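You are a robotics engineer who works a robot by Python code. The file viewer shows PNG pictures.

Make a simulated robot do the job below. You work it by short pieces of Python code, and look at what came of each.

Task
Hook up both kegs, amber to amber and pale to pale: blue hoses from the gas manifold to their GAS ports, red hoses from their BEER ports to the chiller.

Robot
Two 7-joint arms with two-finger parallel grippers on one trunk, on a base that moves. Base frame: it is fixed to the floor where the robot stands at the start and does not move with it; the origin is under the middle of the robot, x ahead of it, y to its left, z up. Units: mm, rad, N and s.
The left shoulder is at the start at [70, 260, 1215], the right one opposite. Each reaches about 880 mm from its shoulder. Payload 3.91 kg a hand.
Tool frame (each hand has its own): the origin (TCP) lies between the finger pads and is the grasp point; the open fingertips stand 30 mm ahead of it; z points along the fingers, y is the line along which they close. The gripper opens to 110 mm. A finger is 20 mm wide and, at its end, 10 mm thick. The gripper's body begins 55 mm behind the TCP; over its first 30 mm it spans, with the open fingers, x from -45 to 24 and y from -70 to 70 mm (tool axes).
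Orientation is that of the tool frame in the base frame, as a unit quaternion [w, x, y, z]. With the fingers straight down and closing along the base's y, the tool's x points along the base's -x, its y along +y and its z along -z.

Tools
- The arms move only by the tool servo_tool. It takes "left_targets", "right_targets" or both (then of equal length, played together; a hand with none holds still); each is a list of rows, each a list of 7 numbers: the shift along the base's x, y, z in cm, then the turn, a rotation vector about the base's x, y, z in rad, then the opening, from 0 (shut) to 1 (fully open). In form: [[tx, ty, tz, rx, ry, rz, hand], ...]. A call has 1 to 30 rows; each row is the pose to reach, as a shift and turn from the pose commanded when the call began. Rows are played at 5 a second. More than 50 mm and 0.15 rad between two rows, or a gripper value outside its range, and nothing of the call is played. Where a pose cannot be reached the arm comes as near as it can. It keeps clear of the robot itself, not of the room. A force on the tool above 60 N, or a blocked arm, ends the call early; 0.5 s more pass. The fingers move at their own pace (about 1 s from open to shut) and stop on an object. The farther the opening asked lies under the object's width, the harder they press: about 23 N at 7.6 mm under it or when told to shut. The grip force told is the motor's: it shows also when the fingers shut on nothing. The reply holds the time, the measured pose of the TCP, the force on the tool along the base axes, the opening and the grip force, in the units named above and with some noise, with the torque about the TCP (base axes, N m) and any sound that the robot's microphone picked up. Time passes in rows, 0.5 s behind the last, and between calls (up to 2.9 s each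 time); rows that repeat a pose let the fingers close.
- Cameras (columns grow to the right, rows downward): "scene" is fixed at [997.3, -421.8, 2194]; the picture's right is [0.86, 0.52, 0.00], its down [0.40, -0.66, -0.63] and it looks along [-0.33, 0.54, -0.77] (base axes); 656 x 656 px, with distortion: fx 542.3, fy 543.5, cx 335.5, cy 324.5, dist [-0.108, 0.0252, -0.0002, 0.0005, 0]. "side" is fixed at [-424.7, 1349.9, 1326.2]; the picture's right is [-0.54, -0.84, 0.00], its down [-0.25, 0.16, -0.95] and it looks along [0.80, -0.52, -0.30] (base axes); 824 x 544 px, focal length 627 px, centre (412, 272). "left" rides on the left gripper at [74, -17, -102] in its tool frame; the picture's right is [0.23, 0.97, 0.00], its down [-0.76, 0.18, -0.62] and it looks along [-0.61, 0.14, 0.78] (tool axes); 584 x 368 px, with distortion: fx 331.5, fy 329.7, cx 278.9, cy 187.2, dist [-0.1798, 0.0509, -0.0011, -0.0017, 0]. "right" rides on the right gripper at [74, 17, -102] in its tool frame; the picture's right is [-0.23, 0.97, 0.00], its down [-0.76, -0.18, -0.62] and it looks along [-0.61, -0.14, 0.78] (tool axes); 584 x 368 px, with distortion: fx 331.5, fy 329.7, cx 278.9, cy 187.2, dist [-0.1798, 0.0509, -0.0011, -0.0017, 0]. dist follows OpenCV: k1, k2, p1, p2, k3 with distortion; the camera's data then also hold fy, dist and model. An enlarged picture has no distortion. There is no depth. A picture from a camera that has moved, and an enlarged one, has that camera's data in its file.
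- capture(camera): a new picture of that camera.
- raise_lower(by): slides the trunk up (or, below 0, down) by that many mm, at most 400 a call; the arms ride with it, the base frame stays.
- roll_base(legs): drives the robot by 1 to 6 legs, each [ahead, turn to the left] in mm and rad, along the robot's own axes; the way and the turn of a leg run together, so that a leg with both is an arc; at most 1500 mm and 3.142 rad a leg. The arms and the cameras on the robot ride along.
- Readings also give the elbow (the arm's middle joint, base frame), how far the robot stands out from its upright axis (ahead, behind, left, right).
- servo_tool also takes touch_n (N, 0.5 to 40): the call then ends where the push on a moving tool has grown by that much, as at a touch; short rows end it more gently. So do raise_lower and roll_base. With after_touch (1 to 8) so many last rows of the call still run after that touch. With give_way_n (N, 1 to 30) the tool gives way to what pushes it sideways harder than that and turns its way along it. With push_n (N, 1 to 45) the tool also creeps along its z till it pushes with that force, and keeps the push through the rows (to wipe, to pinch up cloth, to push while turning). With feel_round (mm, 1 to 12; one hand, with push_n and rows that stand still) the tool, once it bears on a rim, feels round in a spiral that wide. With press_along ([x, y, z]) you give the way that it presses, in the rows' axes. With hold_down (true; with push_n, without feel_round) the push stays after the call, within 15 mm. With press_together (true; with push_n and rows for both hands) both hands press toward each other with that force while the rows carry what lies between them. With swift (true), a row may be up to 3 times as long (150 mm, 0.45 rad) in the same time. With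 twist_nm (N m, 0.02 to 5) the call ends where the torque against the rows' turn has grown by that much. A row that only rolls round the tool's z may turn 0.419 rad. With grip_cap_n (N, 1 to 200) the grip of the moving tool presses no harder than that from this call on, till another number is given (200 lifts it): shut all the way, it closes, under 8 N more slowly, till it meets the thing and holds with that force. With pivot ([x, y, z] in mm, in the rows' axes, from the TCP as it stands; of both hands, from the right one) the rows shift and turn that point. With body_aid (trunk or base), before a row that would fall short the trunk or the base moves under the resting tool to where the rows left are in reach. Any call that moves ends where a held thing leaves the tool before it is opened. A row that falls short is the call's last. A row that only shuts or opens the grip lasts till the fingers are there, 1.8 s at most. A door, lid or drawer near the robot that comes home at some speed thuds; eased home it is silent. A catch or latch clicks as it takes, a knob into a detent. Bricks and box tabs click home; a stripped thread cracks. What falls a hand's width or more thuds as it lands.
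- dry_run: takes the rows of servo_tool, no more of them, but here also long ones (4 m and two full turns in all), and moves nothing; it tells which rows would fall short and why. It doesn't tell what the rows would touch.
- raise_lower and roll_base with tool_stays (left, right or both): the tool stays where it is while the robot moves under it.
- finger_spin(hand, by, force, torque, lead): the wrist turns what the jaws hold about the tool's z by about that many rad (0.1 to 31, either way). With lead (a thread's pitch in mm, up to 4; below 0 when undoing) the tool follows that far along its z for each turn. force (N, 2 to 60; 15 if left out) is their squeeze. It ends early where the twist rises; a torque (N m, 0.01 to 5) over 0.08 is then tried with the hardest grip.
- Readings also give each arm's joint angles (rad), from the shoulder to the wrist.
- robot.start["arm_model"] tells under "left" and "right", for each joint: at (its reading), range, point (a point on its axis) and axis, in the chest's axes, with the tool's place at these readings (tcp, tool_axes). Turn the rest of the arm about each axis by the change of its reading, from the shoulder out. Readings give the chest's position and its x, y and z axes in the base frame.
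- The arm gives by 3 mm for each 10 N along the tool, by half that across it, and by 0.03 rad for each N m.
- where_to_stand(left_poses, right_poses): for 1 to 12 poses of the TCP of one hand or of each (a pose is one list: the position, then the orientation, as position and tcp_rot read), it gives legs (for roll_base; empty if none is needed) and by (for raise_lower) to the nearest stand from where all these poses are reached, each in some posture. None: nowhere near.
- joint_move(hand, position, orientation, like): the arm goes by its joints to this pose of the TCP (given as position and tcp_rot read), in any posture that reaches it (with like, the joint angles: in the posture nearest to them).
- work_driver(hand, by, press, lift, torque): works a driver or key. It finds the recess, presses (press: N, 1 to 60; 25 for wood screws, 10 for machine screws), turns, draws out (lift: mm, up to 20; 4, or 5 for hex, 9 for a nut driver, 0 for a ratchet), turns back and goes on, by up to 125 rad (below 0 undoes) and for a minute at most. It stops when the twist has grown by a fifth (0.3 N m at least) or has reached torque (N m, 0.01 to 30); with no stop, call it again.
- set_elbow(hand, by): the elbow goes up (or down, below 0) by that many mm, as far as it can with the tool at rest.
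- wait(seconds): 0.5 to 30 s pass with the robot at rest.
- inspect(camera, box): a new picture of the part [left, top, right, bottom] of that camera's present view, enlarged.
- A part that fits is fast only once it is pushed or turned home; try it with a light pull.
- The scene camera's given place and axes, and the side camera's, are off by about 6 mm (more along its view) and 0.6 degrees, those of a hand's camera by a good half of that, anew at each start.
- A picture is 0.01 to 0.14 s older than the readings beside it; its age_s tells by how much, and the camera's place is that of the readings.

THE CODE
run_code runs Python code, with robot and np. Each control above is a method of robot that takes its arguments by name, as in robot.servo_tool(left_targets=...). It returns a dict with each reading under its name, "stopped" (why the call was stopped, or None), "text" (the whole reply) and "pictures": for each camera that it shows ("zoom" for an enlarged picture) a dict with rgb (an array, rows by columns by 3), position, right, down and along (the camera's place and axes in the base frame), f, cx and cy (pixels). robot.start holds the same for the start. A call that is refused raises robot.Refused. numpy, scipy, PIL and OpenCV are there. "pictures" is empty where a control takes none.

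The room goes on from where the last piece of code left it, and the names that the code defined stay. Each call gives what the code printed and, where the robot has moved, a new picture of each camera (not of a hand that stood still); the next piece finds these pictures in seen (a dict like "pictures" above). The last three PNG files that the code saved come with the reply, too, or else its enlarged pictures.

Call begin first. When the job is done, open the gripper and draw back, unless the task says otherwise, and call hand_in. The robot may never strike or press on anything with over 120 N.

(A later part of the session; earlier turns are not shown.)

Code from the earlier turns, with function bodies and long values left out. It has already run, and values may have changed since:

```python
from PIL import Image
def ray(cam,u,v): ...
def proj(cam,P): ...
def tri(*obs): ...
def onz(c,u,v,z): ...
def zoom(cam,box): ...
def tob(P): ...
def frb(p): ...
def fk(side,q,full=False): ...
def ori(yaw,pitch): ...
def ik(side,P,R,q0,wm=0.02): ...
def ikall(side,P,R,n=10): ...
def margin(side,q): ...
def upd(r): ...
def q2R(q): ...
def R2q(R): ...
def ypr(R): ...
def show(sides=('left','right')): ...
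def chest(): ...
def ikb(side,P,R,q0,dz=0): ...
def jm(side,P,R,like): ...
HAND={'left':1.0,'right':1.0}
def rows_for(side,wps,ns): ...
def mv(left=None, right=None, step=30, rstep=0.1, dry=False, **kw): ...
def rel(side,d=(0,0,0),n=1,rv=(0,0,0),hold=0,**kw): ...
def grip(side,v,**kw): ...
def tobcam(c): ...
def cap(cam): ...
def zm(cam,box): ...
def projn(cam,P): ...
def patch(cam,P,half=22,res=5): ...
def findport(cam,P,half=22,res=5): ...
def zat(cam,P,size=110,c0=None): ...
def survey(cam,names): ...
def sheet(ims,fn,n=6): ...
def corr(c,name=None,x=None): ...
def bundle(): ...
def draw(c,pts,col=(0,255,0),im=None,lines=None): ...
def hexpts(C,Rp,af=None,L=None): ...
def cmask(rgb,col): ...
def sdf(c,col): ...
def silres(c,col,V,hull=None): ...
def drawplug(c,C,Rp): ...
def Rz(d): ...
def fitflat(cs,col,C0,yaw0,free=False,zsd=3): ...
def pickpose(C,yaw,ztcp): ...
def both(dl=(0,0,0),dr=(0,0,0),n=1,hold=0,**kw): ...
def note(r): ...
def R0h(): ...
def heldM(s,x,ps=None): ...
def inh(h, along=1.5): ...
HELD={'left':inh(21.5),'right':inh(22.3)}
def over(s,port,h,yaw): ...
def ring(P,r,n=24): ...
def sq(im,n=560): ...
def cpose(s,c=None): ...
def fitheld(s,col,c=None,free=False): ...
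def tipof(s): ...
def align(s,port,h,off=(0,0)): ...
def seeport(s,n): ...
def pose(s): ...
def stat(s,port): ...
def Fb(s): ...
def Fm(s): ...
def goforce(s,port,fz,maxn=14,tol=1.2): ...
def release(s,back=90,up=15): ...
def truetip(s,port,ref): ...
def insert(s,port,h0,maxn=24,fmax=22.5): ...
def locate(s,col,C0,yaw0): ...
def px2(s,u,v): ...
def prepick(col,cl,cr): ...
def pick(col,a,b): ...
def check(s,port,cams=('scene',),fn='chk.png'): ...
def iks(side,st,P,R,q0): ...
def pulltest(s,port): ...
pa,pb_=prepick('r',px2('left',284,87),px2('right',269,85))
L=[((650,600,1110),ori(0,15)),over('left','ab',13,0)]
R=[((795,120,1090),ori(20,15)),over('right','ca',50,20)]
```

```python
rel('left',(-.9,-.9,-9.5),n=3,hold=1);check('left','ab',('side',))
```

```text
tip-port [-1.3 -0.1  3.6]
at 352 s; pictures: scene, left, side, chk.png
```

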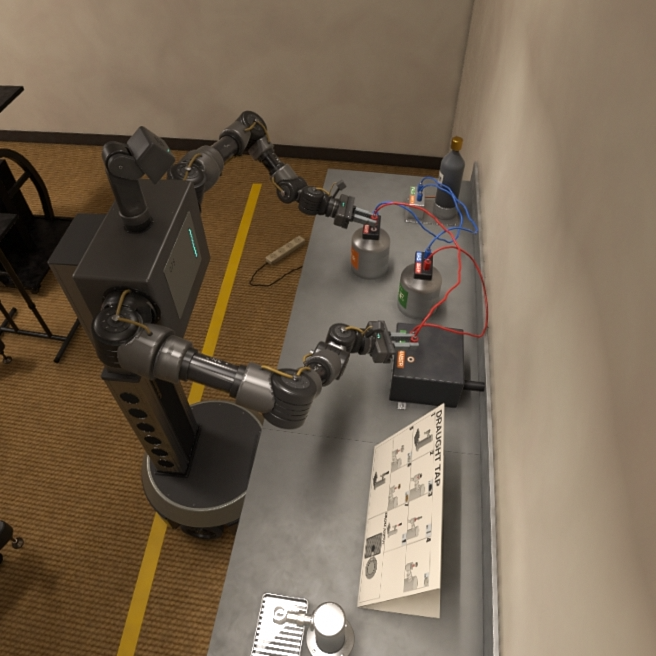

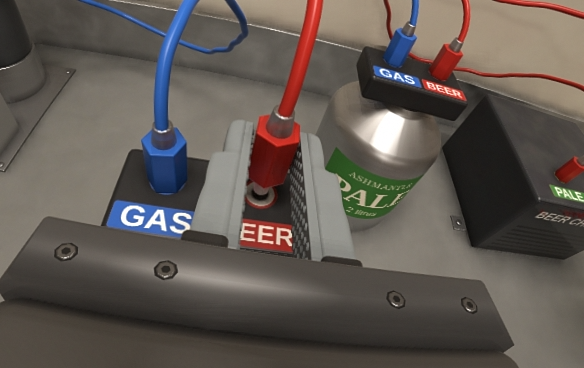

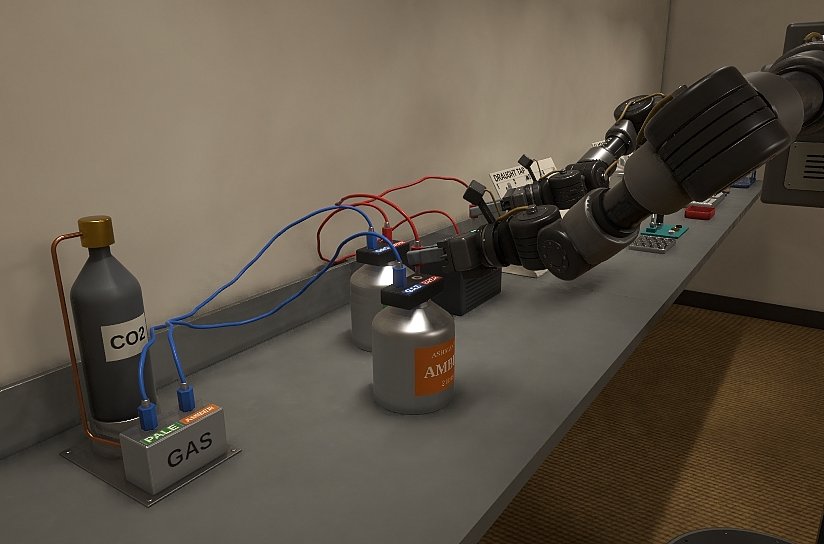

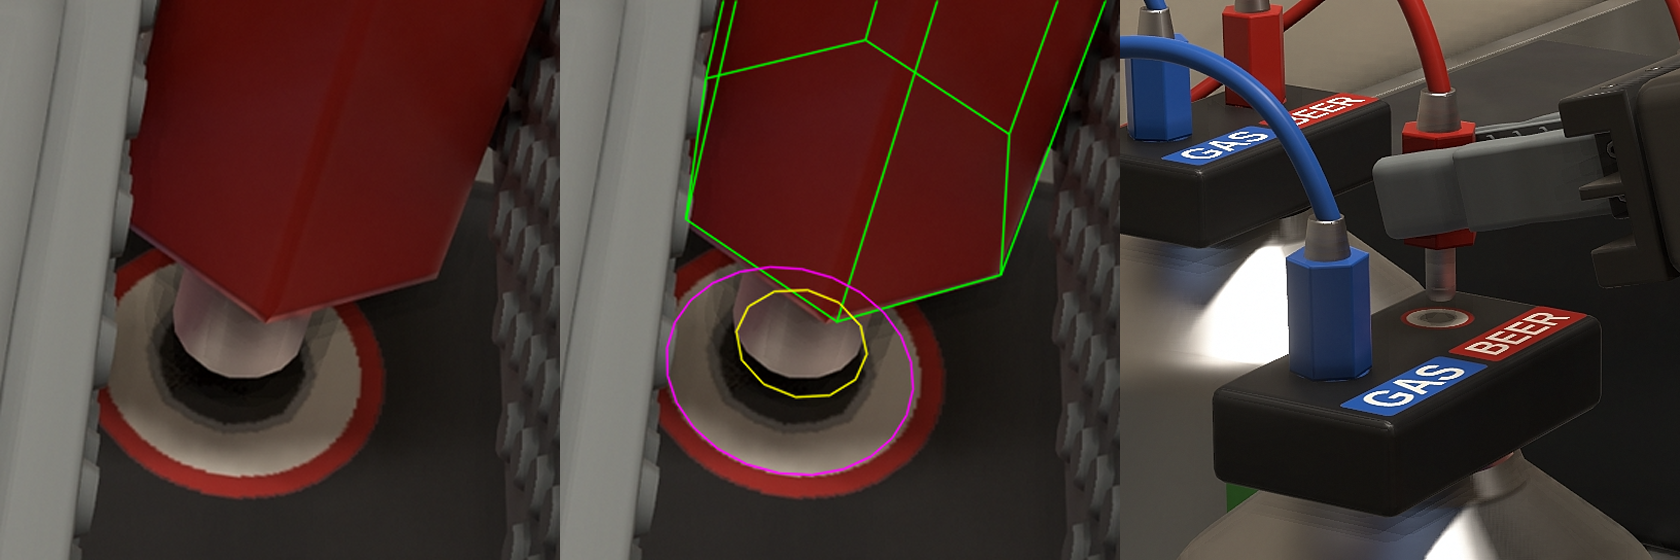

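```python
rel('left',(.6,0,0))
ok=insert('left','ab',4.0);print(ok)
if ok: pulltest('left','ab')
check('left','ab',('side',))
```

```text
left ab tip-port [ 0.7 -0.  -4.3] F [ 0.9 -1.7  1.5] M [ 0.   -0.04 -0.03] gap 19.7
left ab tip-port [ 0.4  0.3 -6.5] F [-0.3  1.   2.5] M [ 0.04 -0.08  0.01] gap 19.7
left ab tip-port [ 0.7 -0.3 -6.4] F [ 0.  -1.   3.3] M [ 0.01 -0.06  0.  ] gap 19.7
left ab tip-port [ 0.8 -0.9 -7.3] F [-0.8 -0.3  5.2] M [-0.04 -0.08  0.  ] gap 19.7
left ab tip-port [ 0.1  0.2 -9.7] F [-0.2  1.2  3.7] M [ 0.04 -0.07 -0.01] gap 19.7
left ab tip-port [  0.8   0.2 -11. ] F [1.2 0.8 5.3] M [-0.01 -0.1  -0.02] gap 19.7
left ab tip-port [  0.4   0.3 -11.3] F [ 1.9 -0.3  6.1] M [ 0.03 -0.14  0.02] gap 19.7
left ab tip-port [  0.3   0.2 -11.5] F [-0.8  0.9  7.1] M [-0.03 -0.13  0.01] gap 19.7
left ab tip-port [  0.2  -0.2 -12.3] F [-0.3 -0.2 10.6] M [ 0.05 -0.19  0.02] gap 19.7
left ab tip-port [  0.2  -0.1 -12.5] F [-0.   1.7 11.6] M [ 0.04 -0.2   0.  ] gap 19.7
left ab tip-port [ -0.3   0.  -13.2] F [-0.8  0.9 13.6] M [ 0.03 -0.31  0.01] gap 19.7
left ab tip-port [  0.2  -0.2 -13.6] F [-2.1  1.2 15.5] M [ 0.03 -0.28  0.03] gap 19.7
>> heard: snap
left ab tip-port [  0.1   0.4 -17.1] F [ 2.1 -0.5 11.4] M [-0.01 -0.31  0.  ] gap 19.7
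True
left ab tip-port [  0.5   0.3 -16.9] F [1.6 0.1 6.5] M [-0.   -0.23  0.01] gap 19.7
left ab tip-port [  0.6   0.2 -16.3] F [2.  0.2 2.2] M [ 0.02 -0.15  0.01] gap 19.7
left ab tip-port [  0.2  -0.5 -16.8] F [ 0.8 -1.7 -1.6] M [-0.04 -0.06 -0.01] gap 19.7
left ab tip-port [  0.3  -0.  -17.1] F [-0.6 -1.2 -5. ] M [-0.03  0.13 -0.03] gap 19.7
pull [-0.8 -1.4 -4.7]
tip-port [  0.3  -0.  -17.1]
at 366 s; pictures: scene, left, side, chk.png
```

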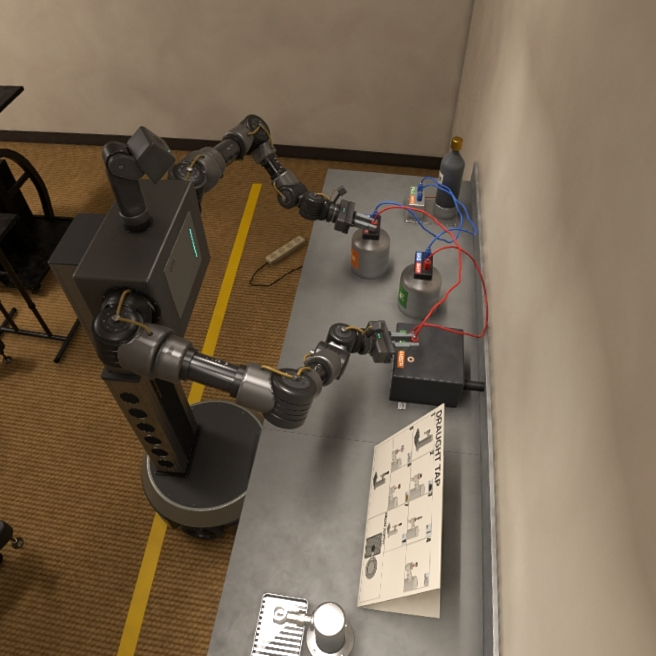

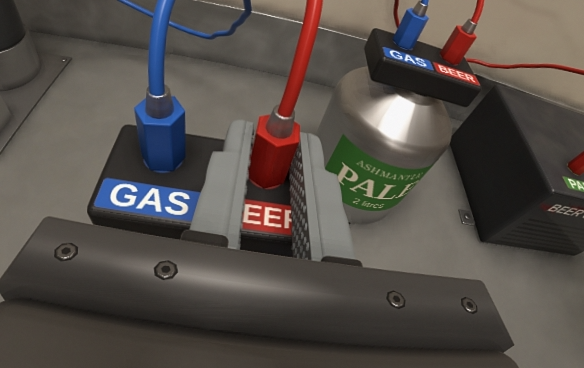

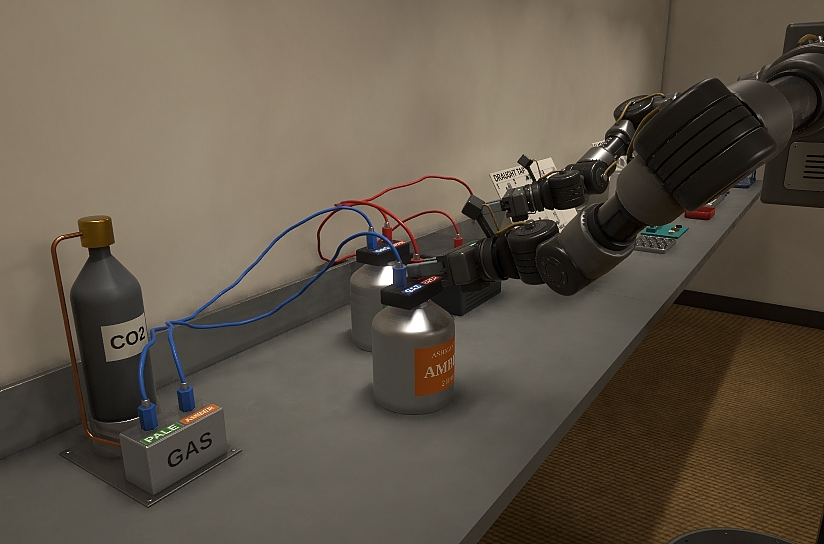

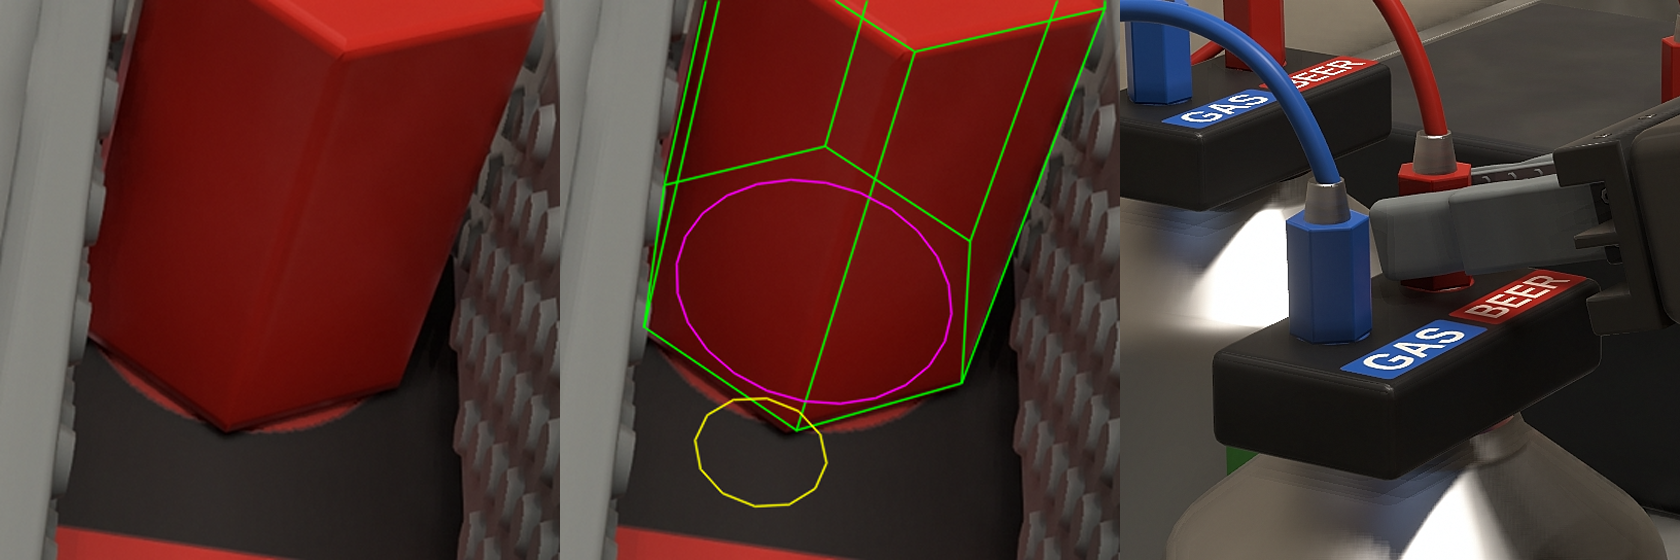

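```python
rel('left',(0,0,-2),hold=1);release('left',back=75,up=35)
mv(left=((580,540,1220),ori(-30,35)),step=20)
mv(right=over('right','ca',13,20),step=8);rel('right',hold=1);truetip('right','ca','ca');check('right','ca',('side',));show()
```

```text
left [ 588.7  604.7 1097.2] [ 7.00e-02  1.54e+01 -1.00e-02] F [-0.2  0.4 -0.7] gap 36.8 0.0 q [ 1.21  1.58 -1.94  2.2   0.54 -0.5  -1.89] elb [ 178.  742. 1294.]
base [121.1  97. ] 2.9 chest z 1313.1 t 370.4 stopped None
true tip [-0.7 -1.  12.9] seen off [-0.4  0.2  0. ] 0.84
tip-port [-1.4 -0.3 13. ]
left [ 579.2  538.7 1219.4] [-29.84  34.57  -0.11] F [ 0.1 -0.  -0.5] gap 36.8 0.1 q [ 1.58  1.59 -1.32  2.21 -0.81  0.06 -1.43] elb [ 181.  743. 1320.]
right [ 812.   131.5 1001.9] [19.96 15.    0.11] F [ 0.6 -0.1 -0.2] gap 19.9 23.1 q [ 1.32  0.2  -2.1   1.44  0.39 -0.97 -1.5 ] elb [ 564. -189. 1200.]
base [121.1  97. ] 2.9 chest z 1310.6 t 374.9 stopped None
at 375 s; pictures: scene, right, left, side, chk.png
```

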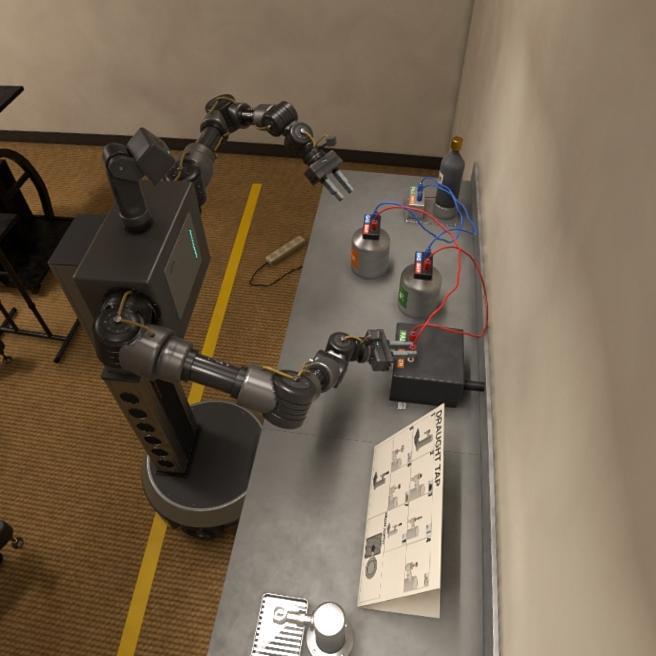

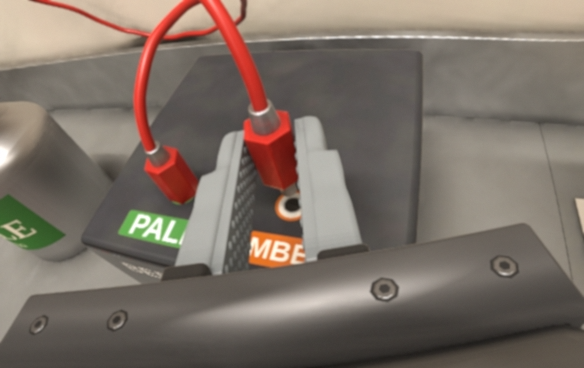

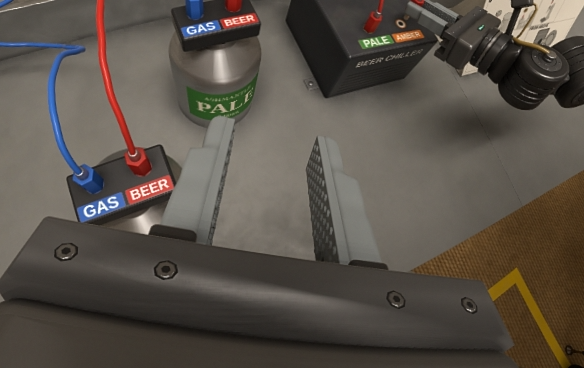

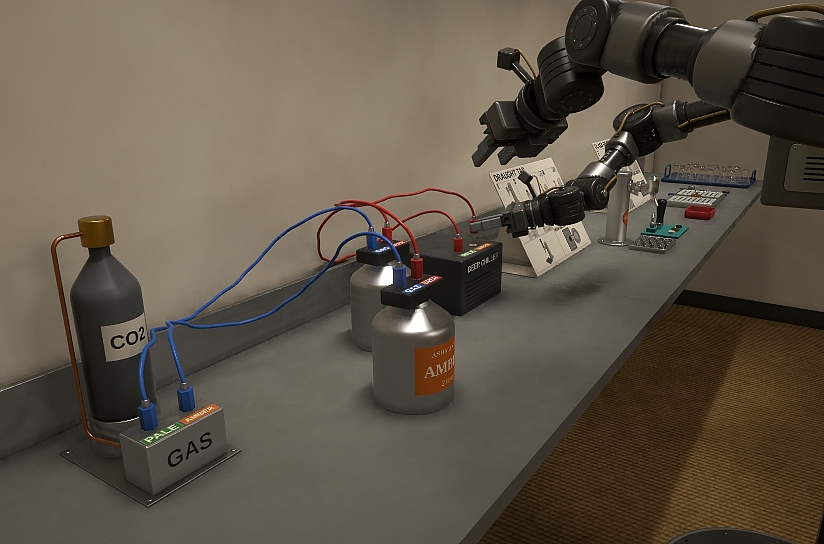

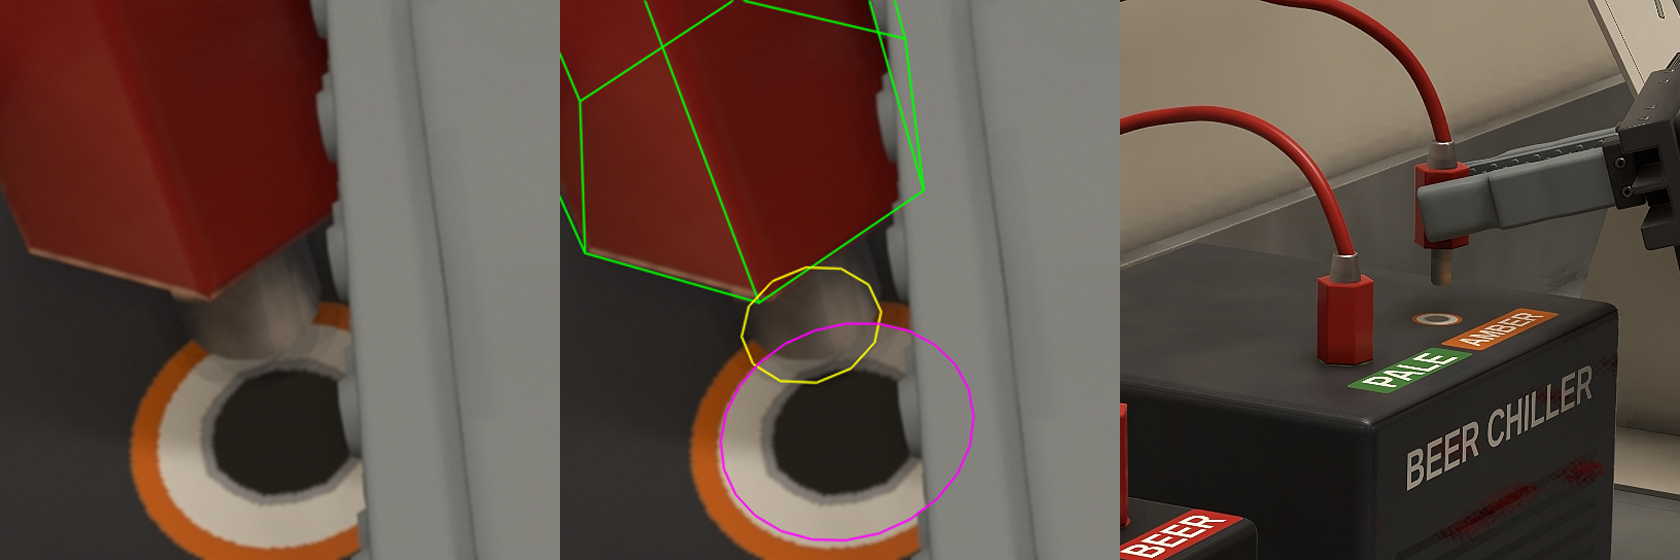

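```python
rel('right',(.7,1.3,-10),n=3,hold=1);check('right','ca',('side',))
```

```text
tip-port [ 0.8 -0.1  3.9]
at 376 s; pictures: scene, right, side, chk.png
```

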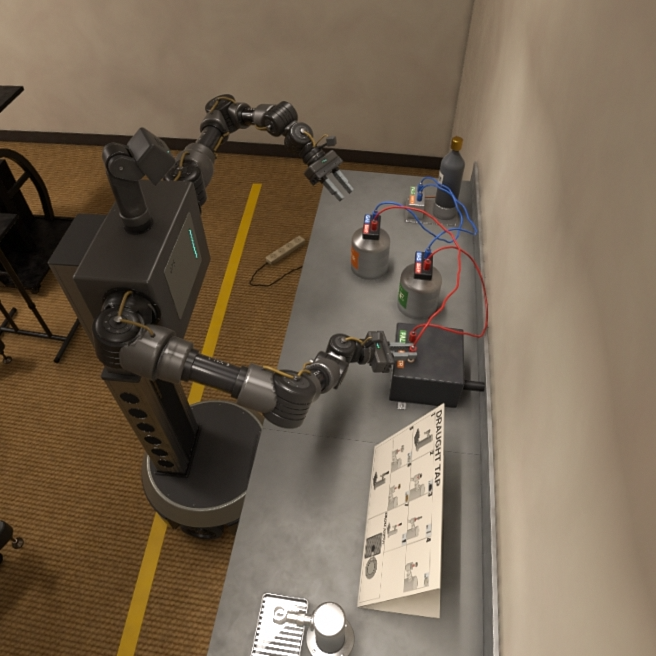

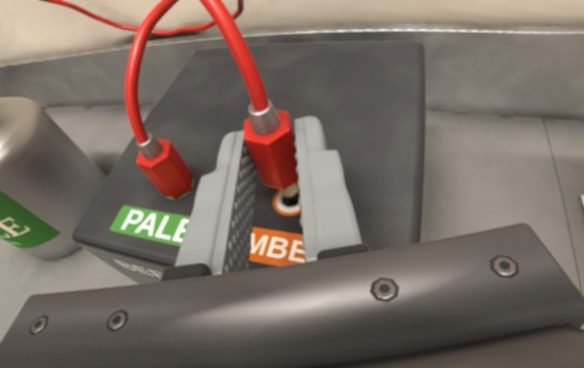

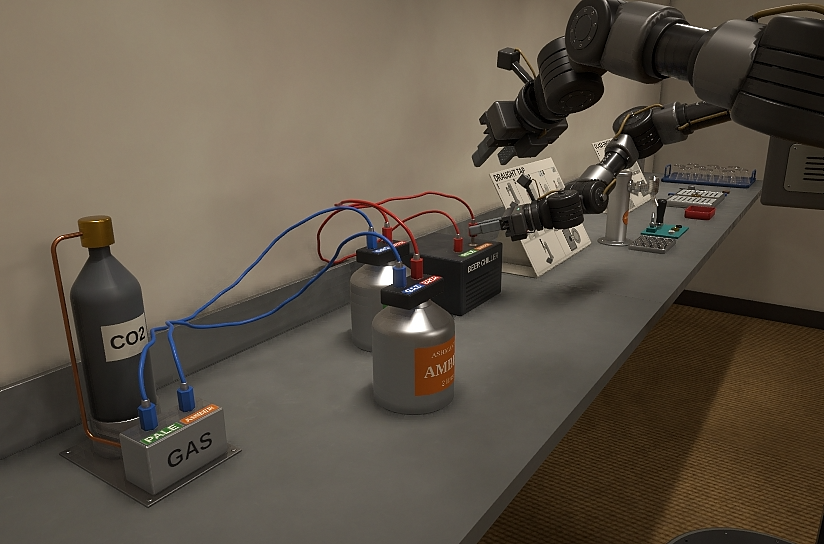

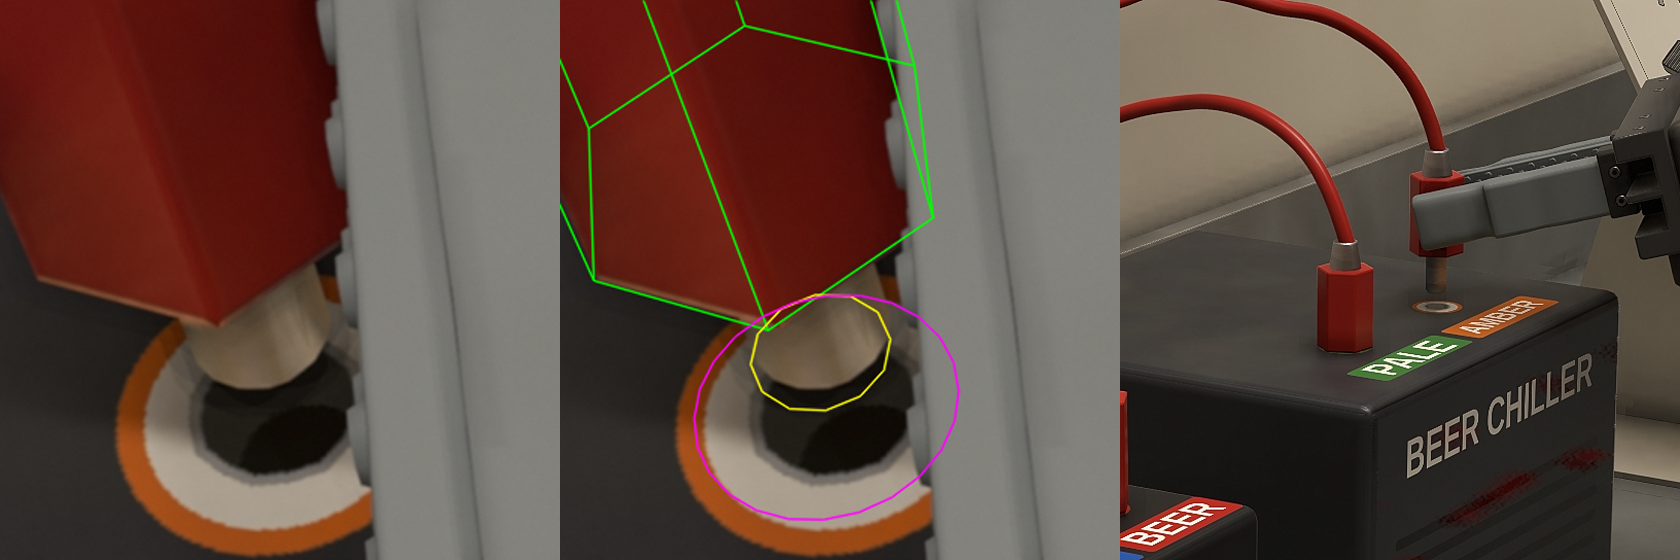

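```python
rel('right',(-.5,-.1,0))
ok=insert('right','ca',4.0);print(ok)
if ok: pulltest('right','ca')
check('right','ca',('side',))
```

```text
right ca tip-port [ 0.1  0.4 -3.9] F [ 0.4 -0.8  1. ] M [ 0.   -0.02 -0.05] gap 19.9
right ca tip-port [-0.2  0.2 -6. ] F [ 1.3 -0.5  4.2] M [ 0.   -0.12  0.  ] gap 19.9
right ca tip-port [-0.4  0.  -6.2] F [ 0.8 -0.   4.6] M [ 0.01 -0.09  0.  ] gap 19.9
right ca tip-port [ 0.3  0.6 -6.6] F [0.7 0.4 6.7] M [ 0.04 -0.14  0.02] gap 19.9
right ca tip-port [ -0.7   1.5 -10. ] F [ 0.2 -0.4  3.8] M [ 0.03 -0.09 -0.01] gap 19.9
right ca tip-port [ -0.2   1.2 -10.7] F [-0.1  0.8  5.2] M [ 0.02 -0.11  0.02] gap 19.9
right ca tip-port [ -0.7   1.4 -10.7] F [ 0.5 -1.4  6.5] M [-0.01 -0.14  0.  ] gap 19.9
right ca tip-port [ -0.6   0.9 -11.1] F [-1.7 -0.6  8.4] M [ 0.01 -0.13 -0.04] gap 19.9
right ca tip-port [ -0.7  -0.  -10.9] F [-1.9 -1.5 10.3] M [ 0.04 -0.14  0.  ] gap 19.9
right ca tip-port [  0.2   0.4 -11.4] F [-1.1 -0.7 11.8] M [ 0.06 -0.22  0.  ] gap 19.9
right ca tip-port [  0.4  -0.  -11.7] F [-0.6  1.  13.3] M [ 0.08 -0.3   0.01] gap 19.9
right ca tip-port [  0.3   0.  -12.2] F [-1.  -0.2 15.4] M [ 0.07 -0.27 -0.02] gap 19.9
>> heard: snap
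right ca tip-port [ -0.4   0.6 -17.3] F [ 0.7  0.7 10.7] M [ 0.06 -0.24  0.01] gap 19.9
True
right ca tip-port [ -0.5   0.7 -17. ] F [1.8 1.2 8. ] M [ 0.07 -0.22  0.  ] gap 19.9
right ca tip-port [  0.    0.9 -16.3] F [1.7 0.9 1.5] M [ 0.1  -0.08 -0.01] gap 19.9
right ca tip-port [ -0.5   0.5 -16.7] F [-0.3 -0.4 -1.4] M [-0.01  0.04 -0.04] gap 19.9
right ca tip-port [  0.1   1.  -17.2] F [-2.4 -0.9 -6.6] M [-0.05  0.13 -0.06] gap 19.9
pull [-1.  -0.3 -5. ]
tip-port [  0.1   1.  -17.2]
at 390 s; pictures: scene, right, side, chk.png
```

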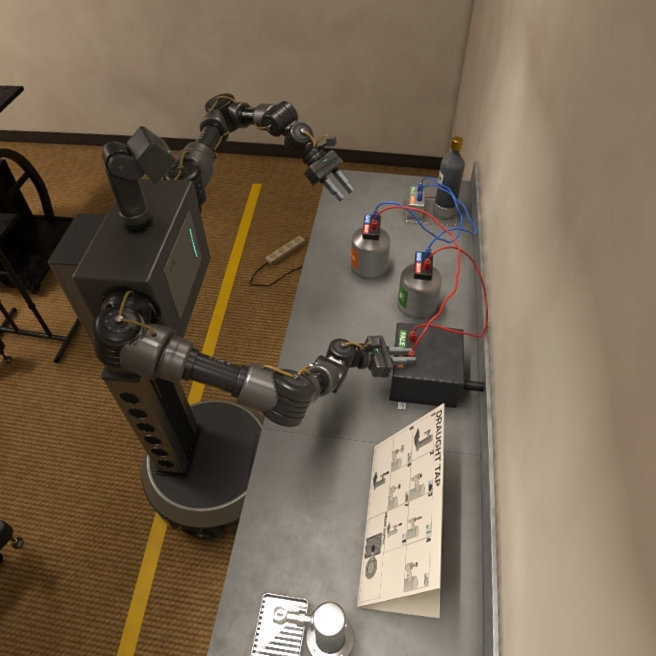

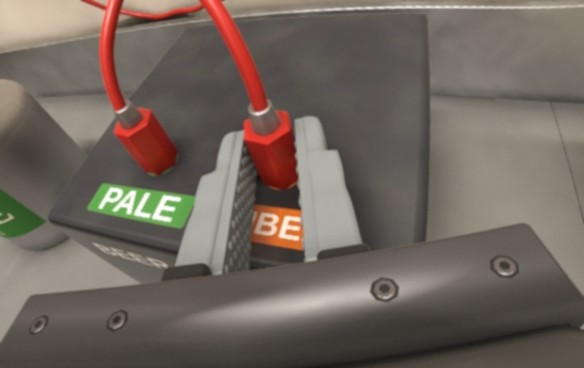

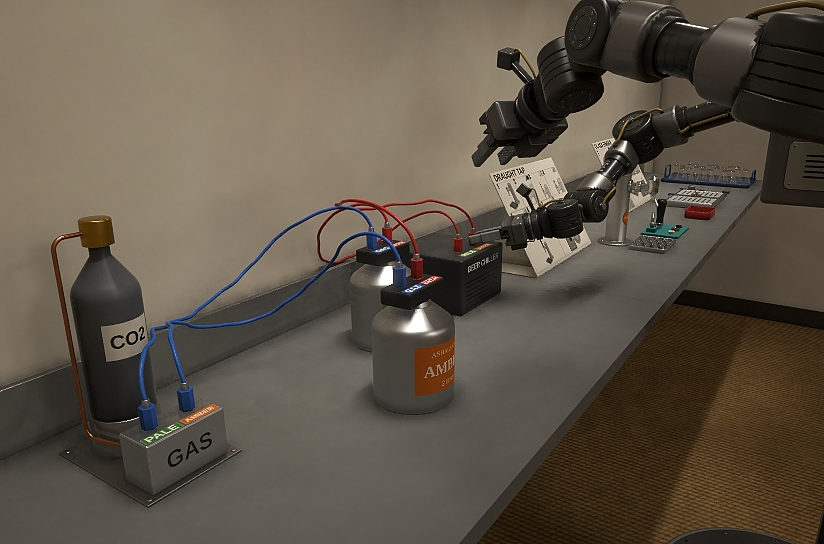

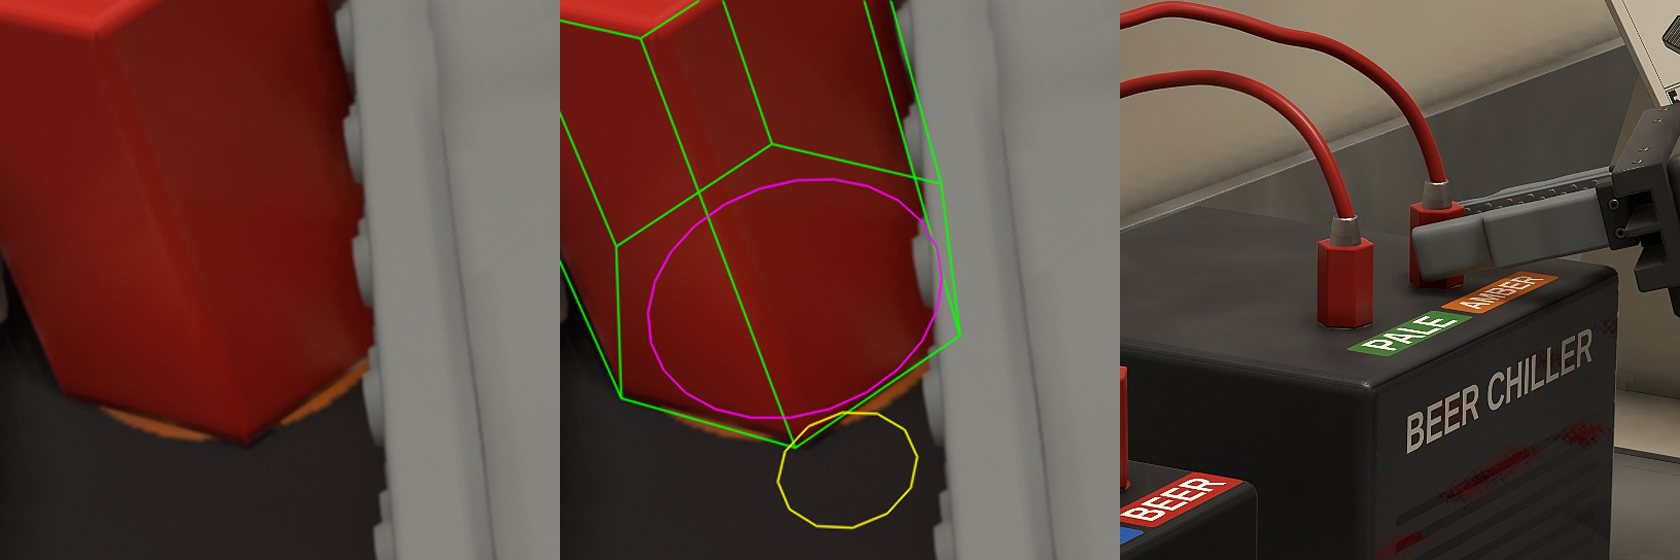

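```python
rel('right',(0,0,-2),hold=1);release('right',back=100,up=40)
HAND['left']=HAND['right']=1.0
mv(((570,520,1260),ori(-30,35)),((610,-30,1220),ori(35,35)),step=20)
r=upd(robot.wait(seconds=4));note(r);show()
Image.fromarray(zoom('side',[305,180,515,330])['rgb']).save('f1.png')
Image.fromarray(zoom('side',[70,310,270,470])['rgb']).save('f2.png')
Image.fromarray(zoom('scene',[320,170,520,400])['rgb']).save('f3.png')
```

```text
right [ 721.5   99.5 1041.2] [19.97 14.77  0.16] F [-0.4  0.3 -0.6] gap 36.7 0.0 q [ 1.4   0.25 -2.31  1.85  0.97 -1.23 -1.92] elb [ 566. -212. 1229.]
base [121.1  97. ] 2.9 chest z 1312.5 t 393.8 stopped None
left [ 570.6  521.  1260. ] [-29.9   35.01   0.24] F [-0.9 -0.4 -0.4] gap 110.0 0.1 q [ 1.66  1.56 -1.22  2.25 -0.95  0.09 -1.3 ] elb [ 192.  743. 1328.]
right [ 611.7  -30.4 1220.7] [34.75 35.14 -0.13] F [-0.7 -0.7 -0.3] gap 109.9 0.1 q [ 2.21  0.71 -2.08  2.51 -0.74 -0.65 -0.5 ] elb [ 467. -373. 1483.]
base [121.1  97. ] 2.9 chest z 1315.7 t 401.1 stopped None
at 401 s; pictures: scene, right, left, side, f1.png, f2.png, f3.png
```

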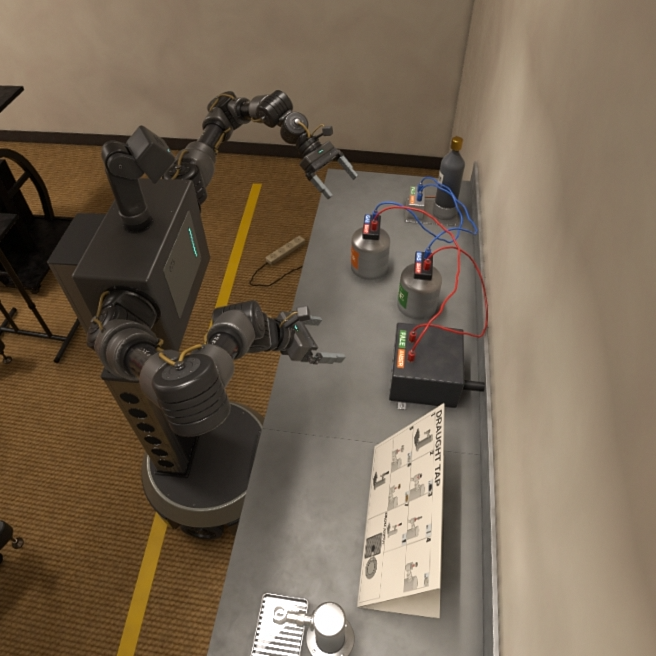

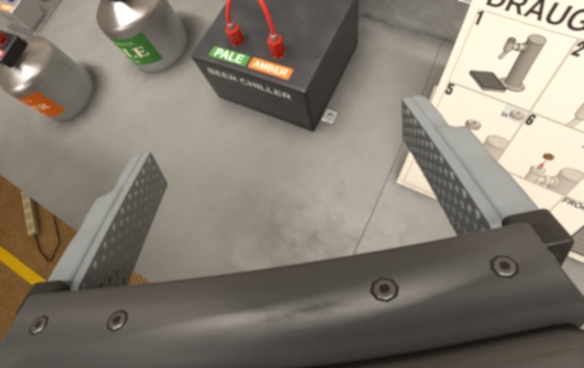

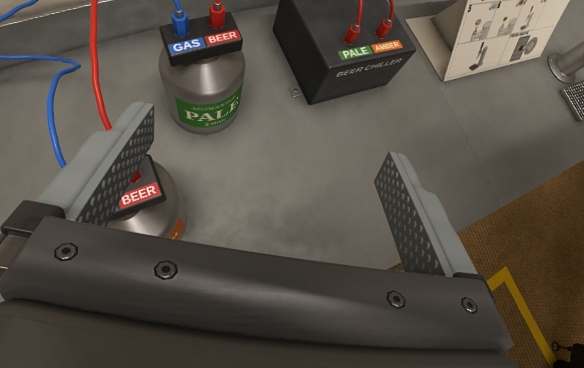

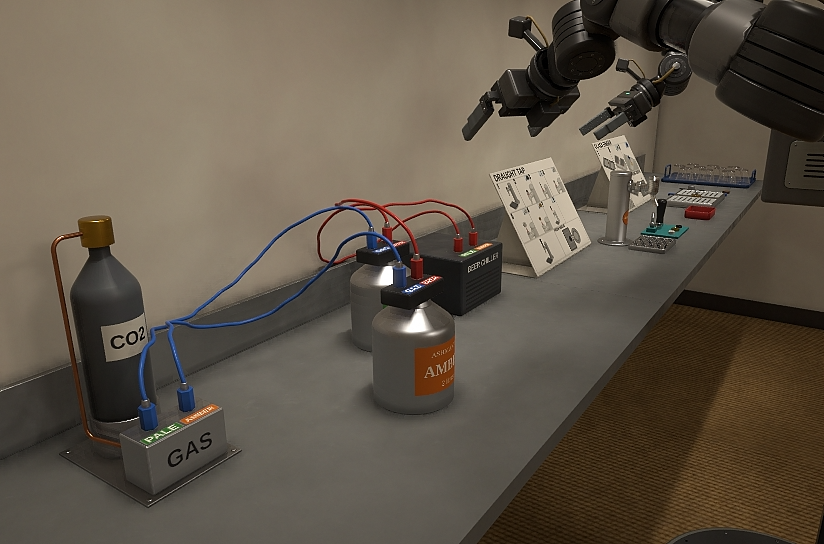

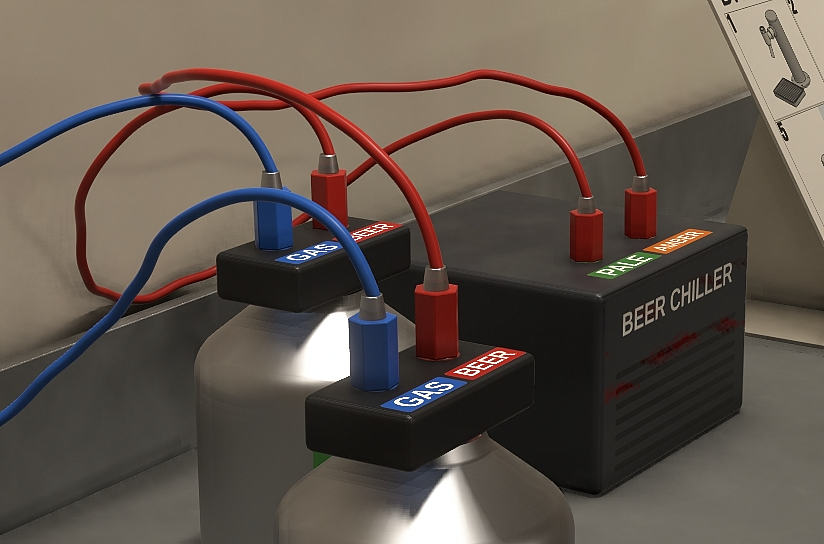

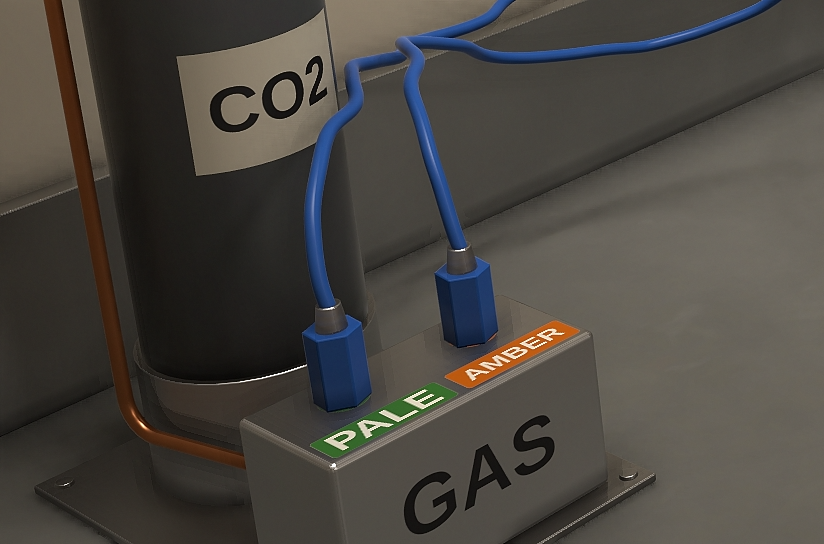

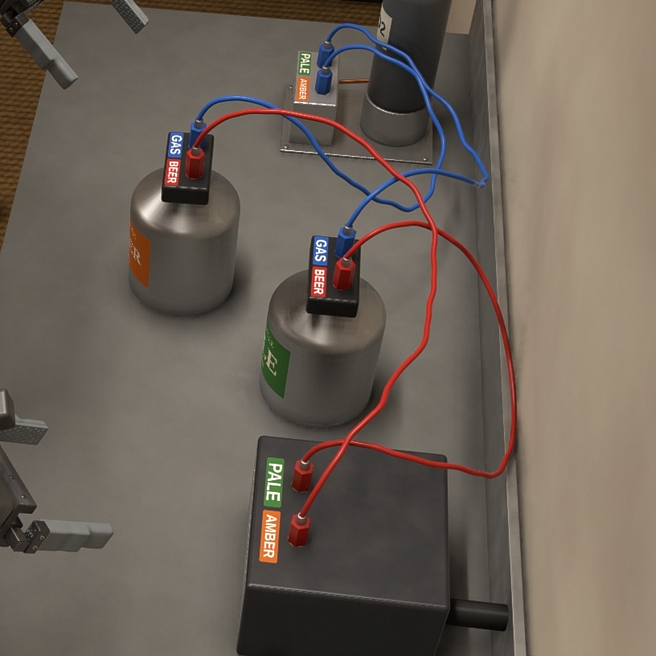

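Request:
hand_in()

```text
Handed in.
```

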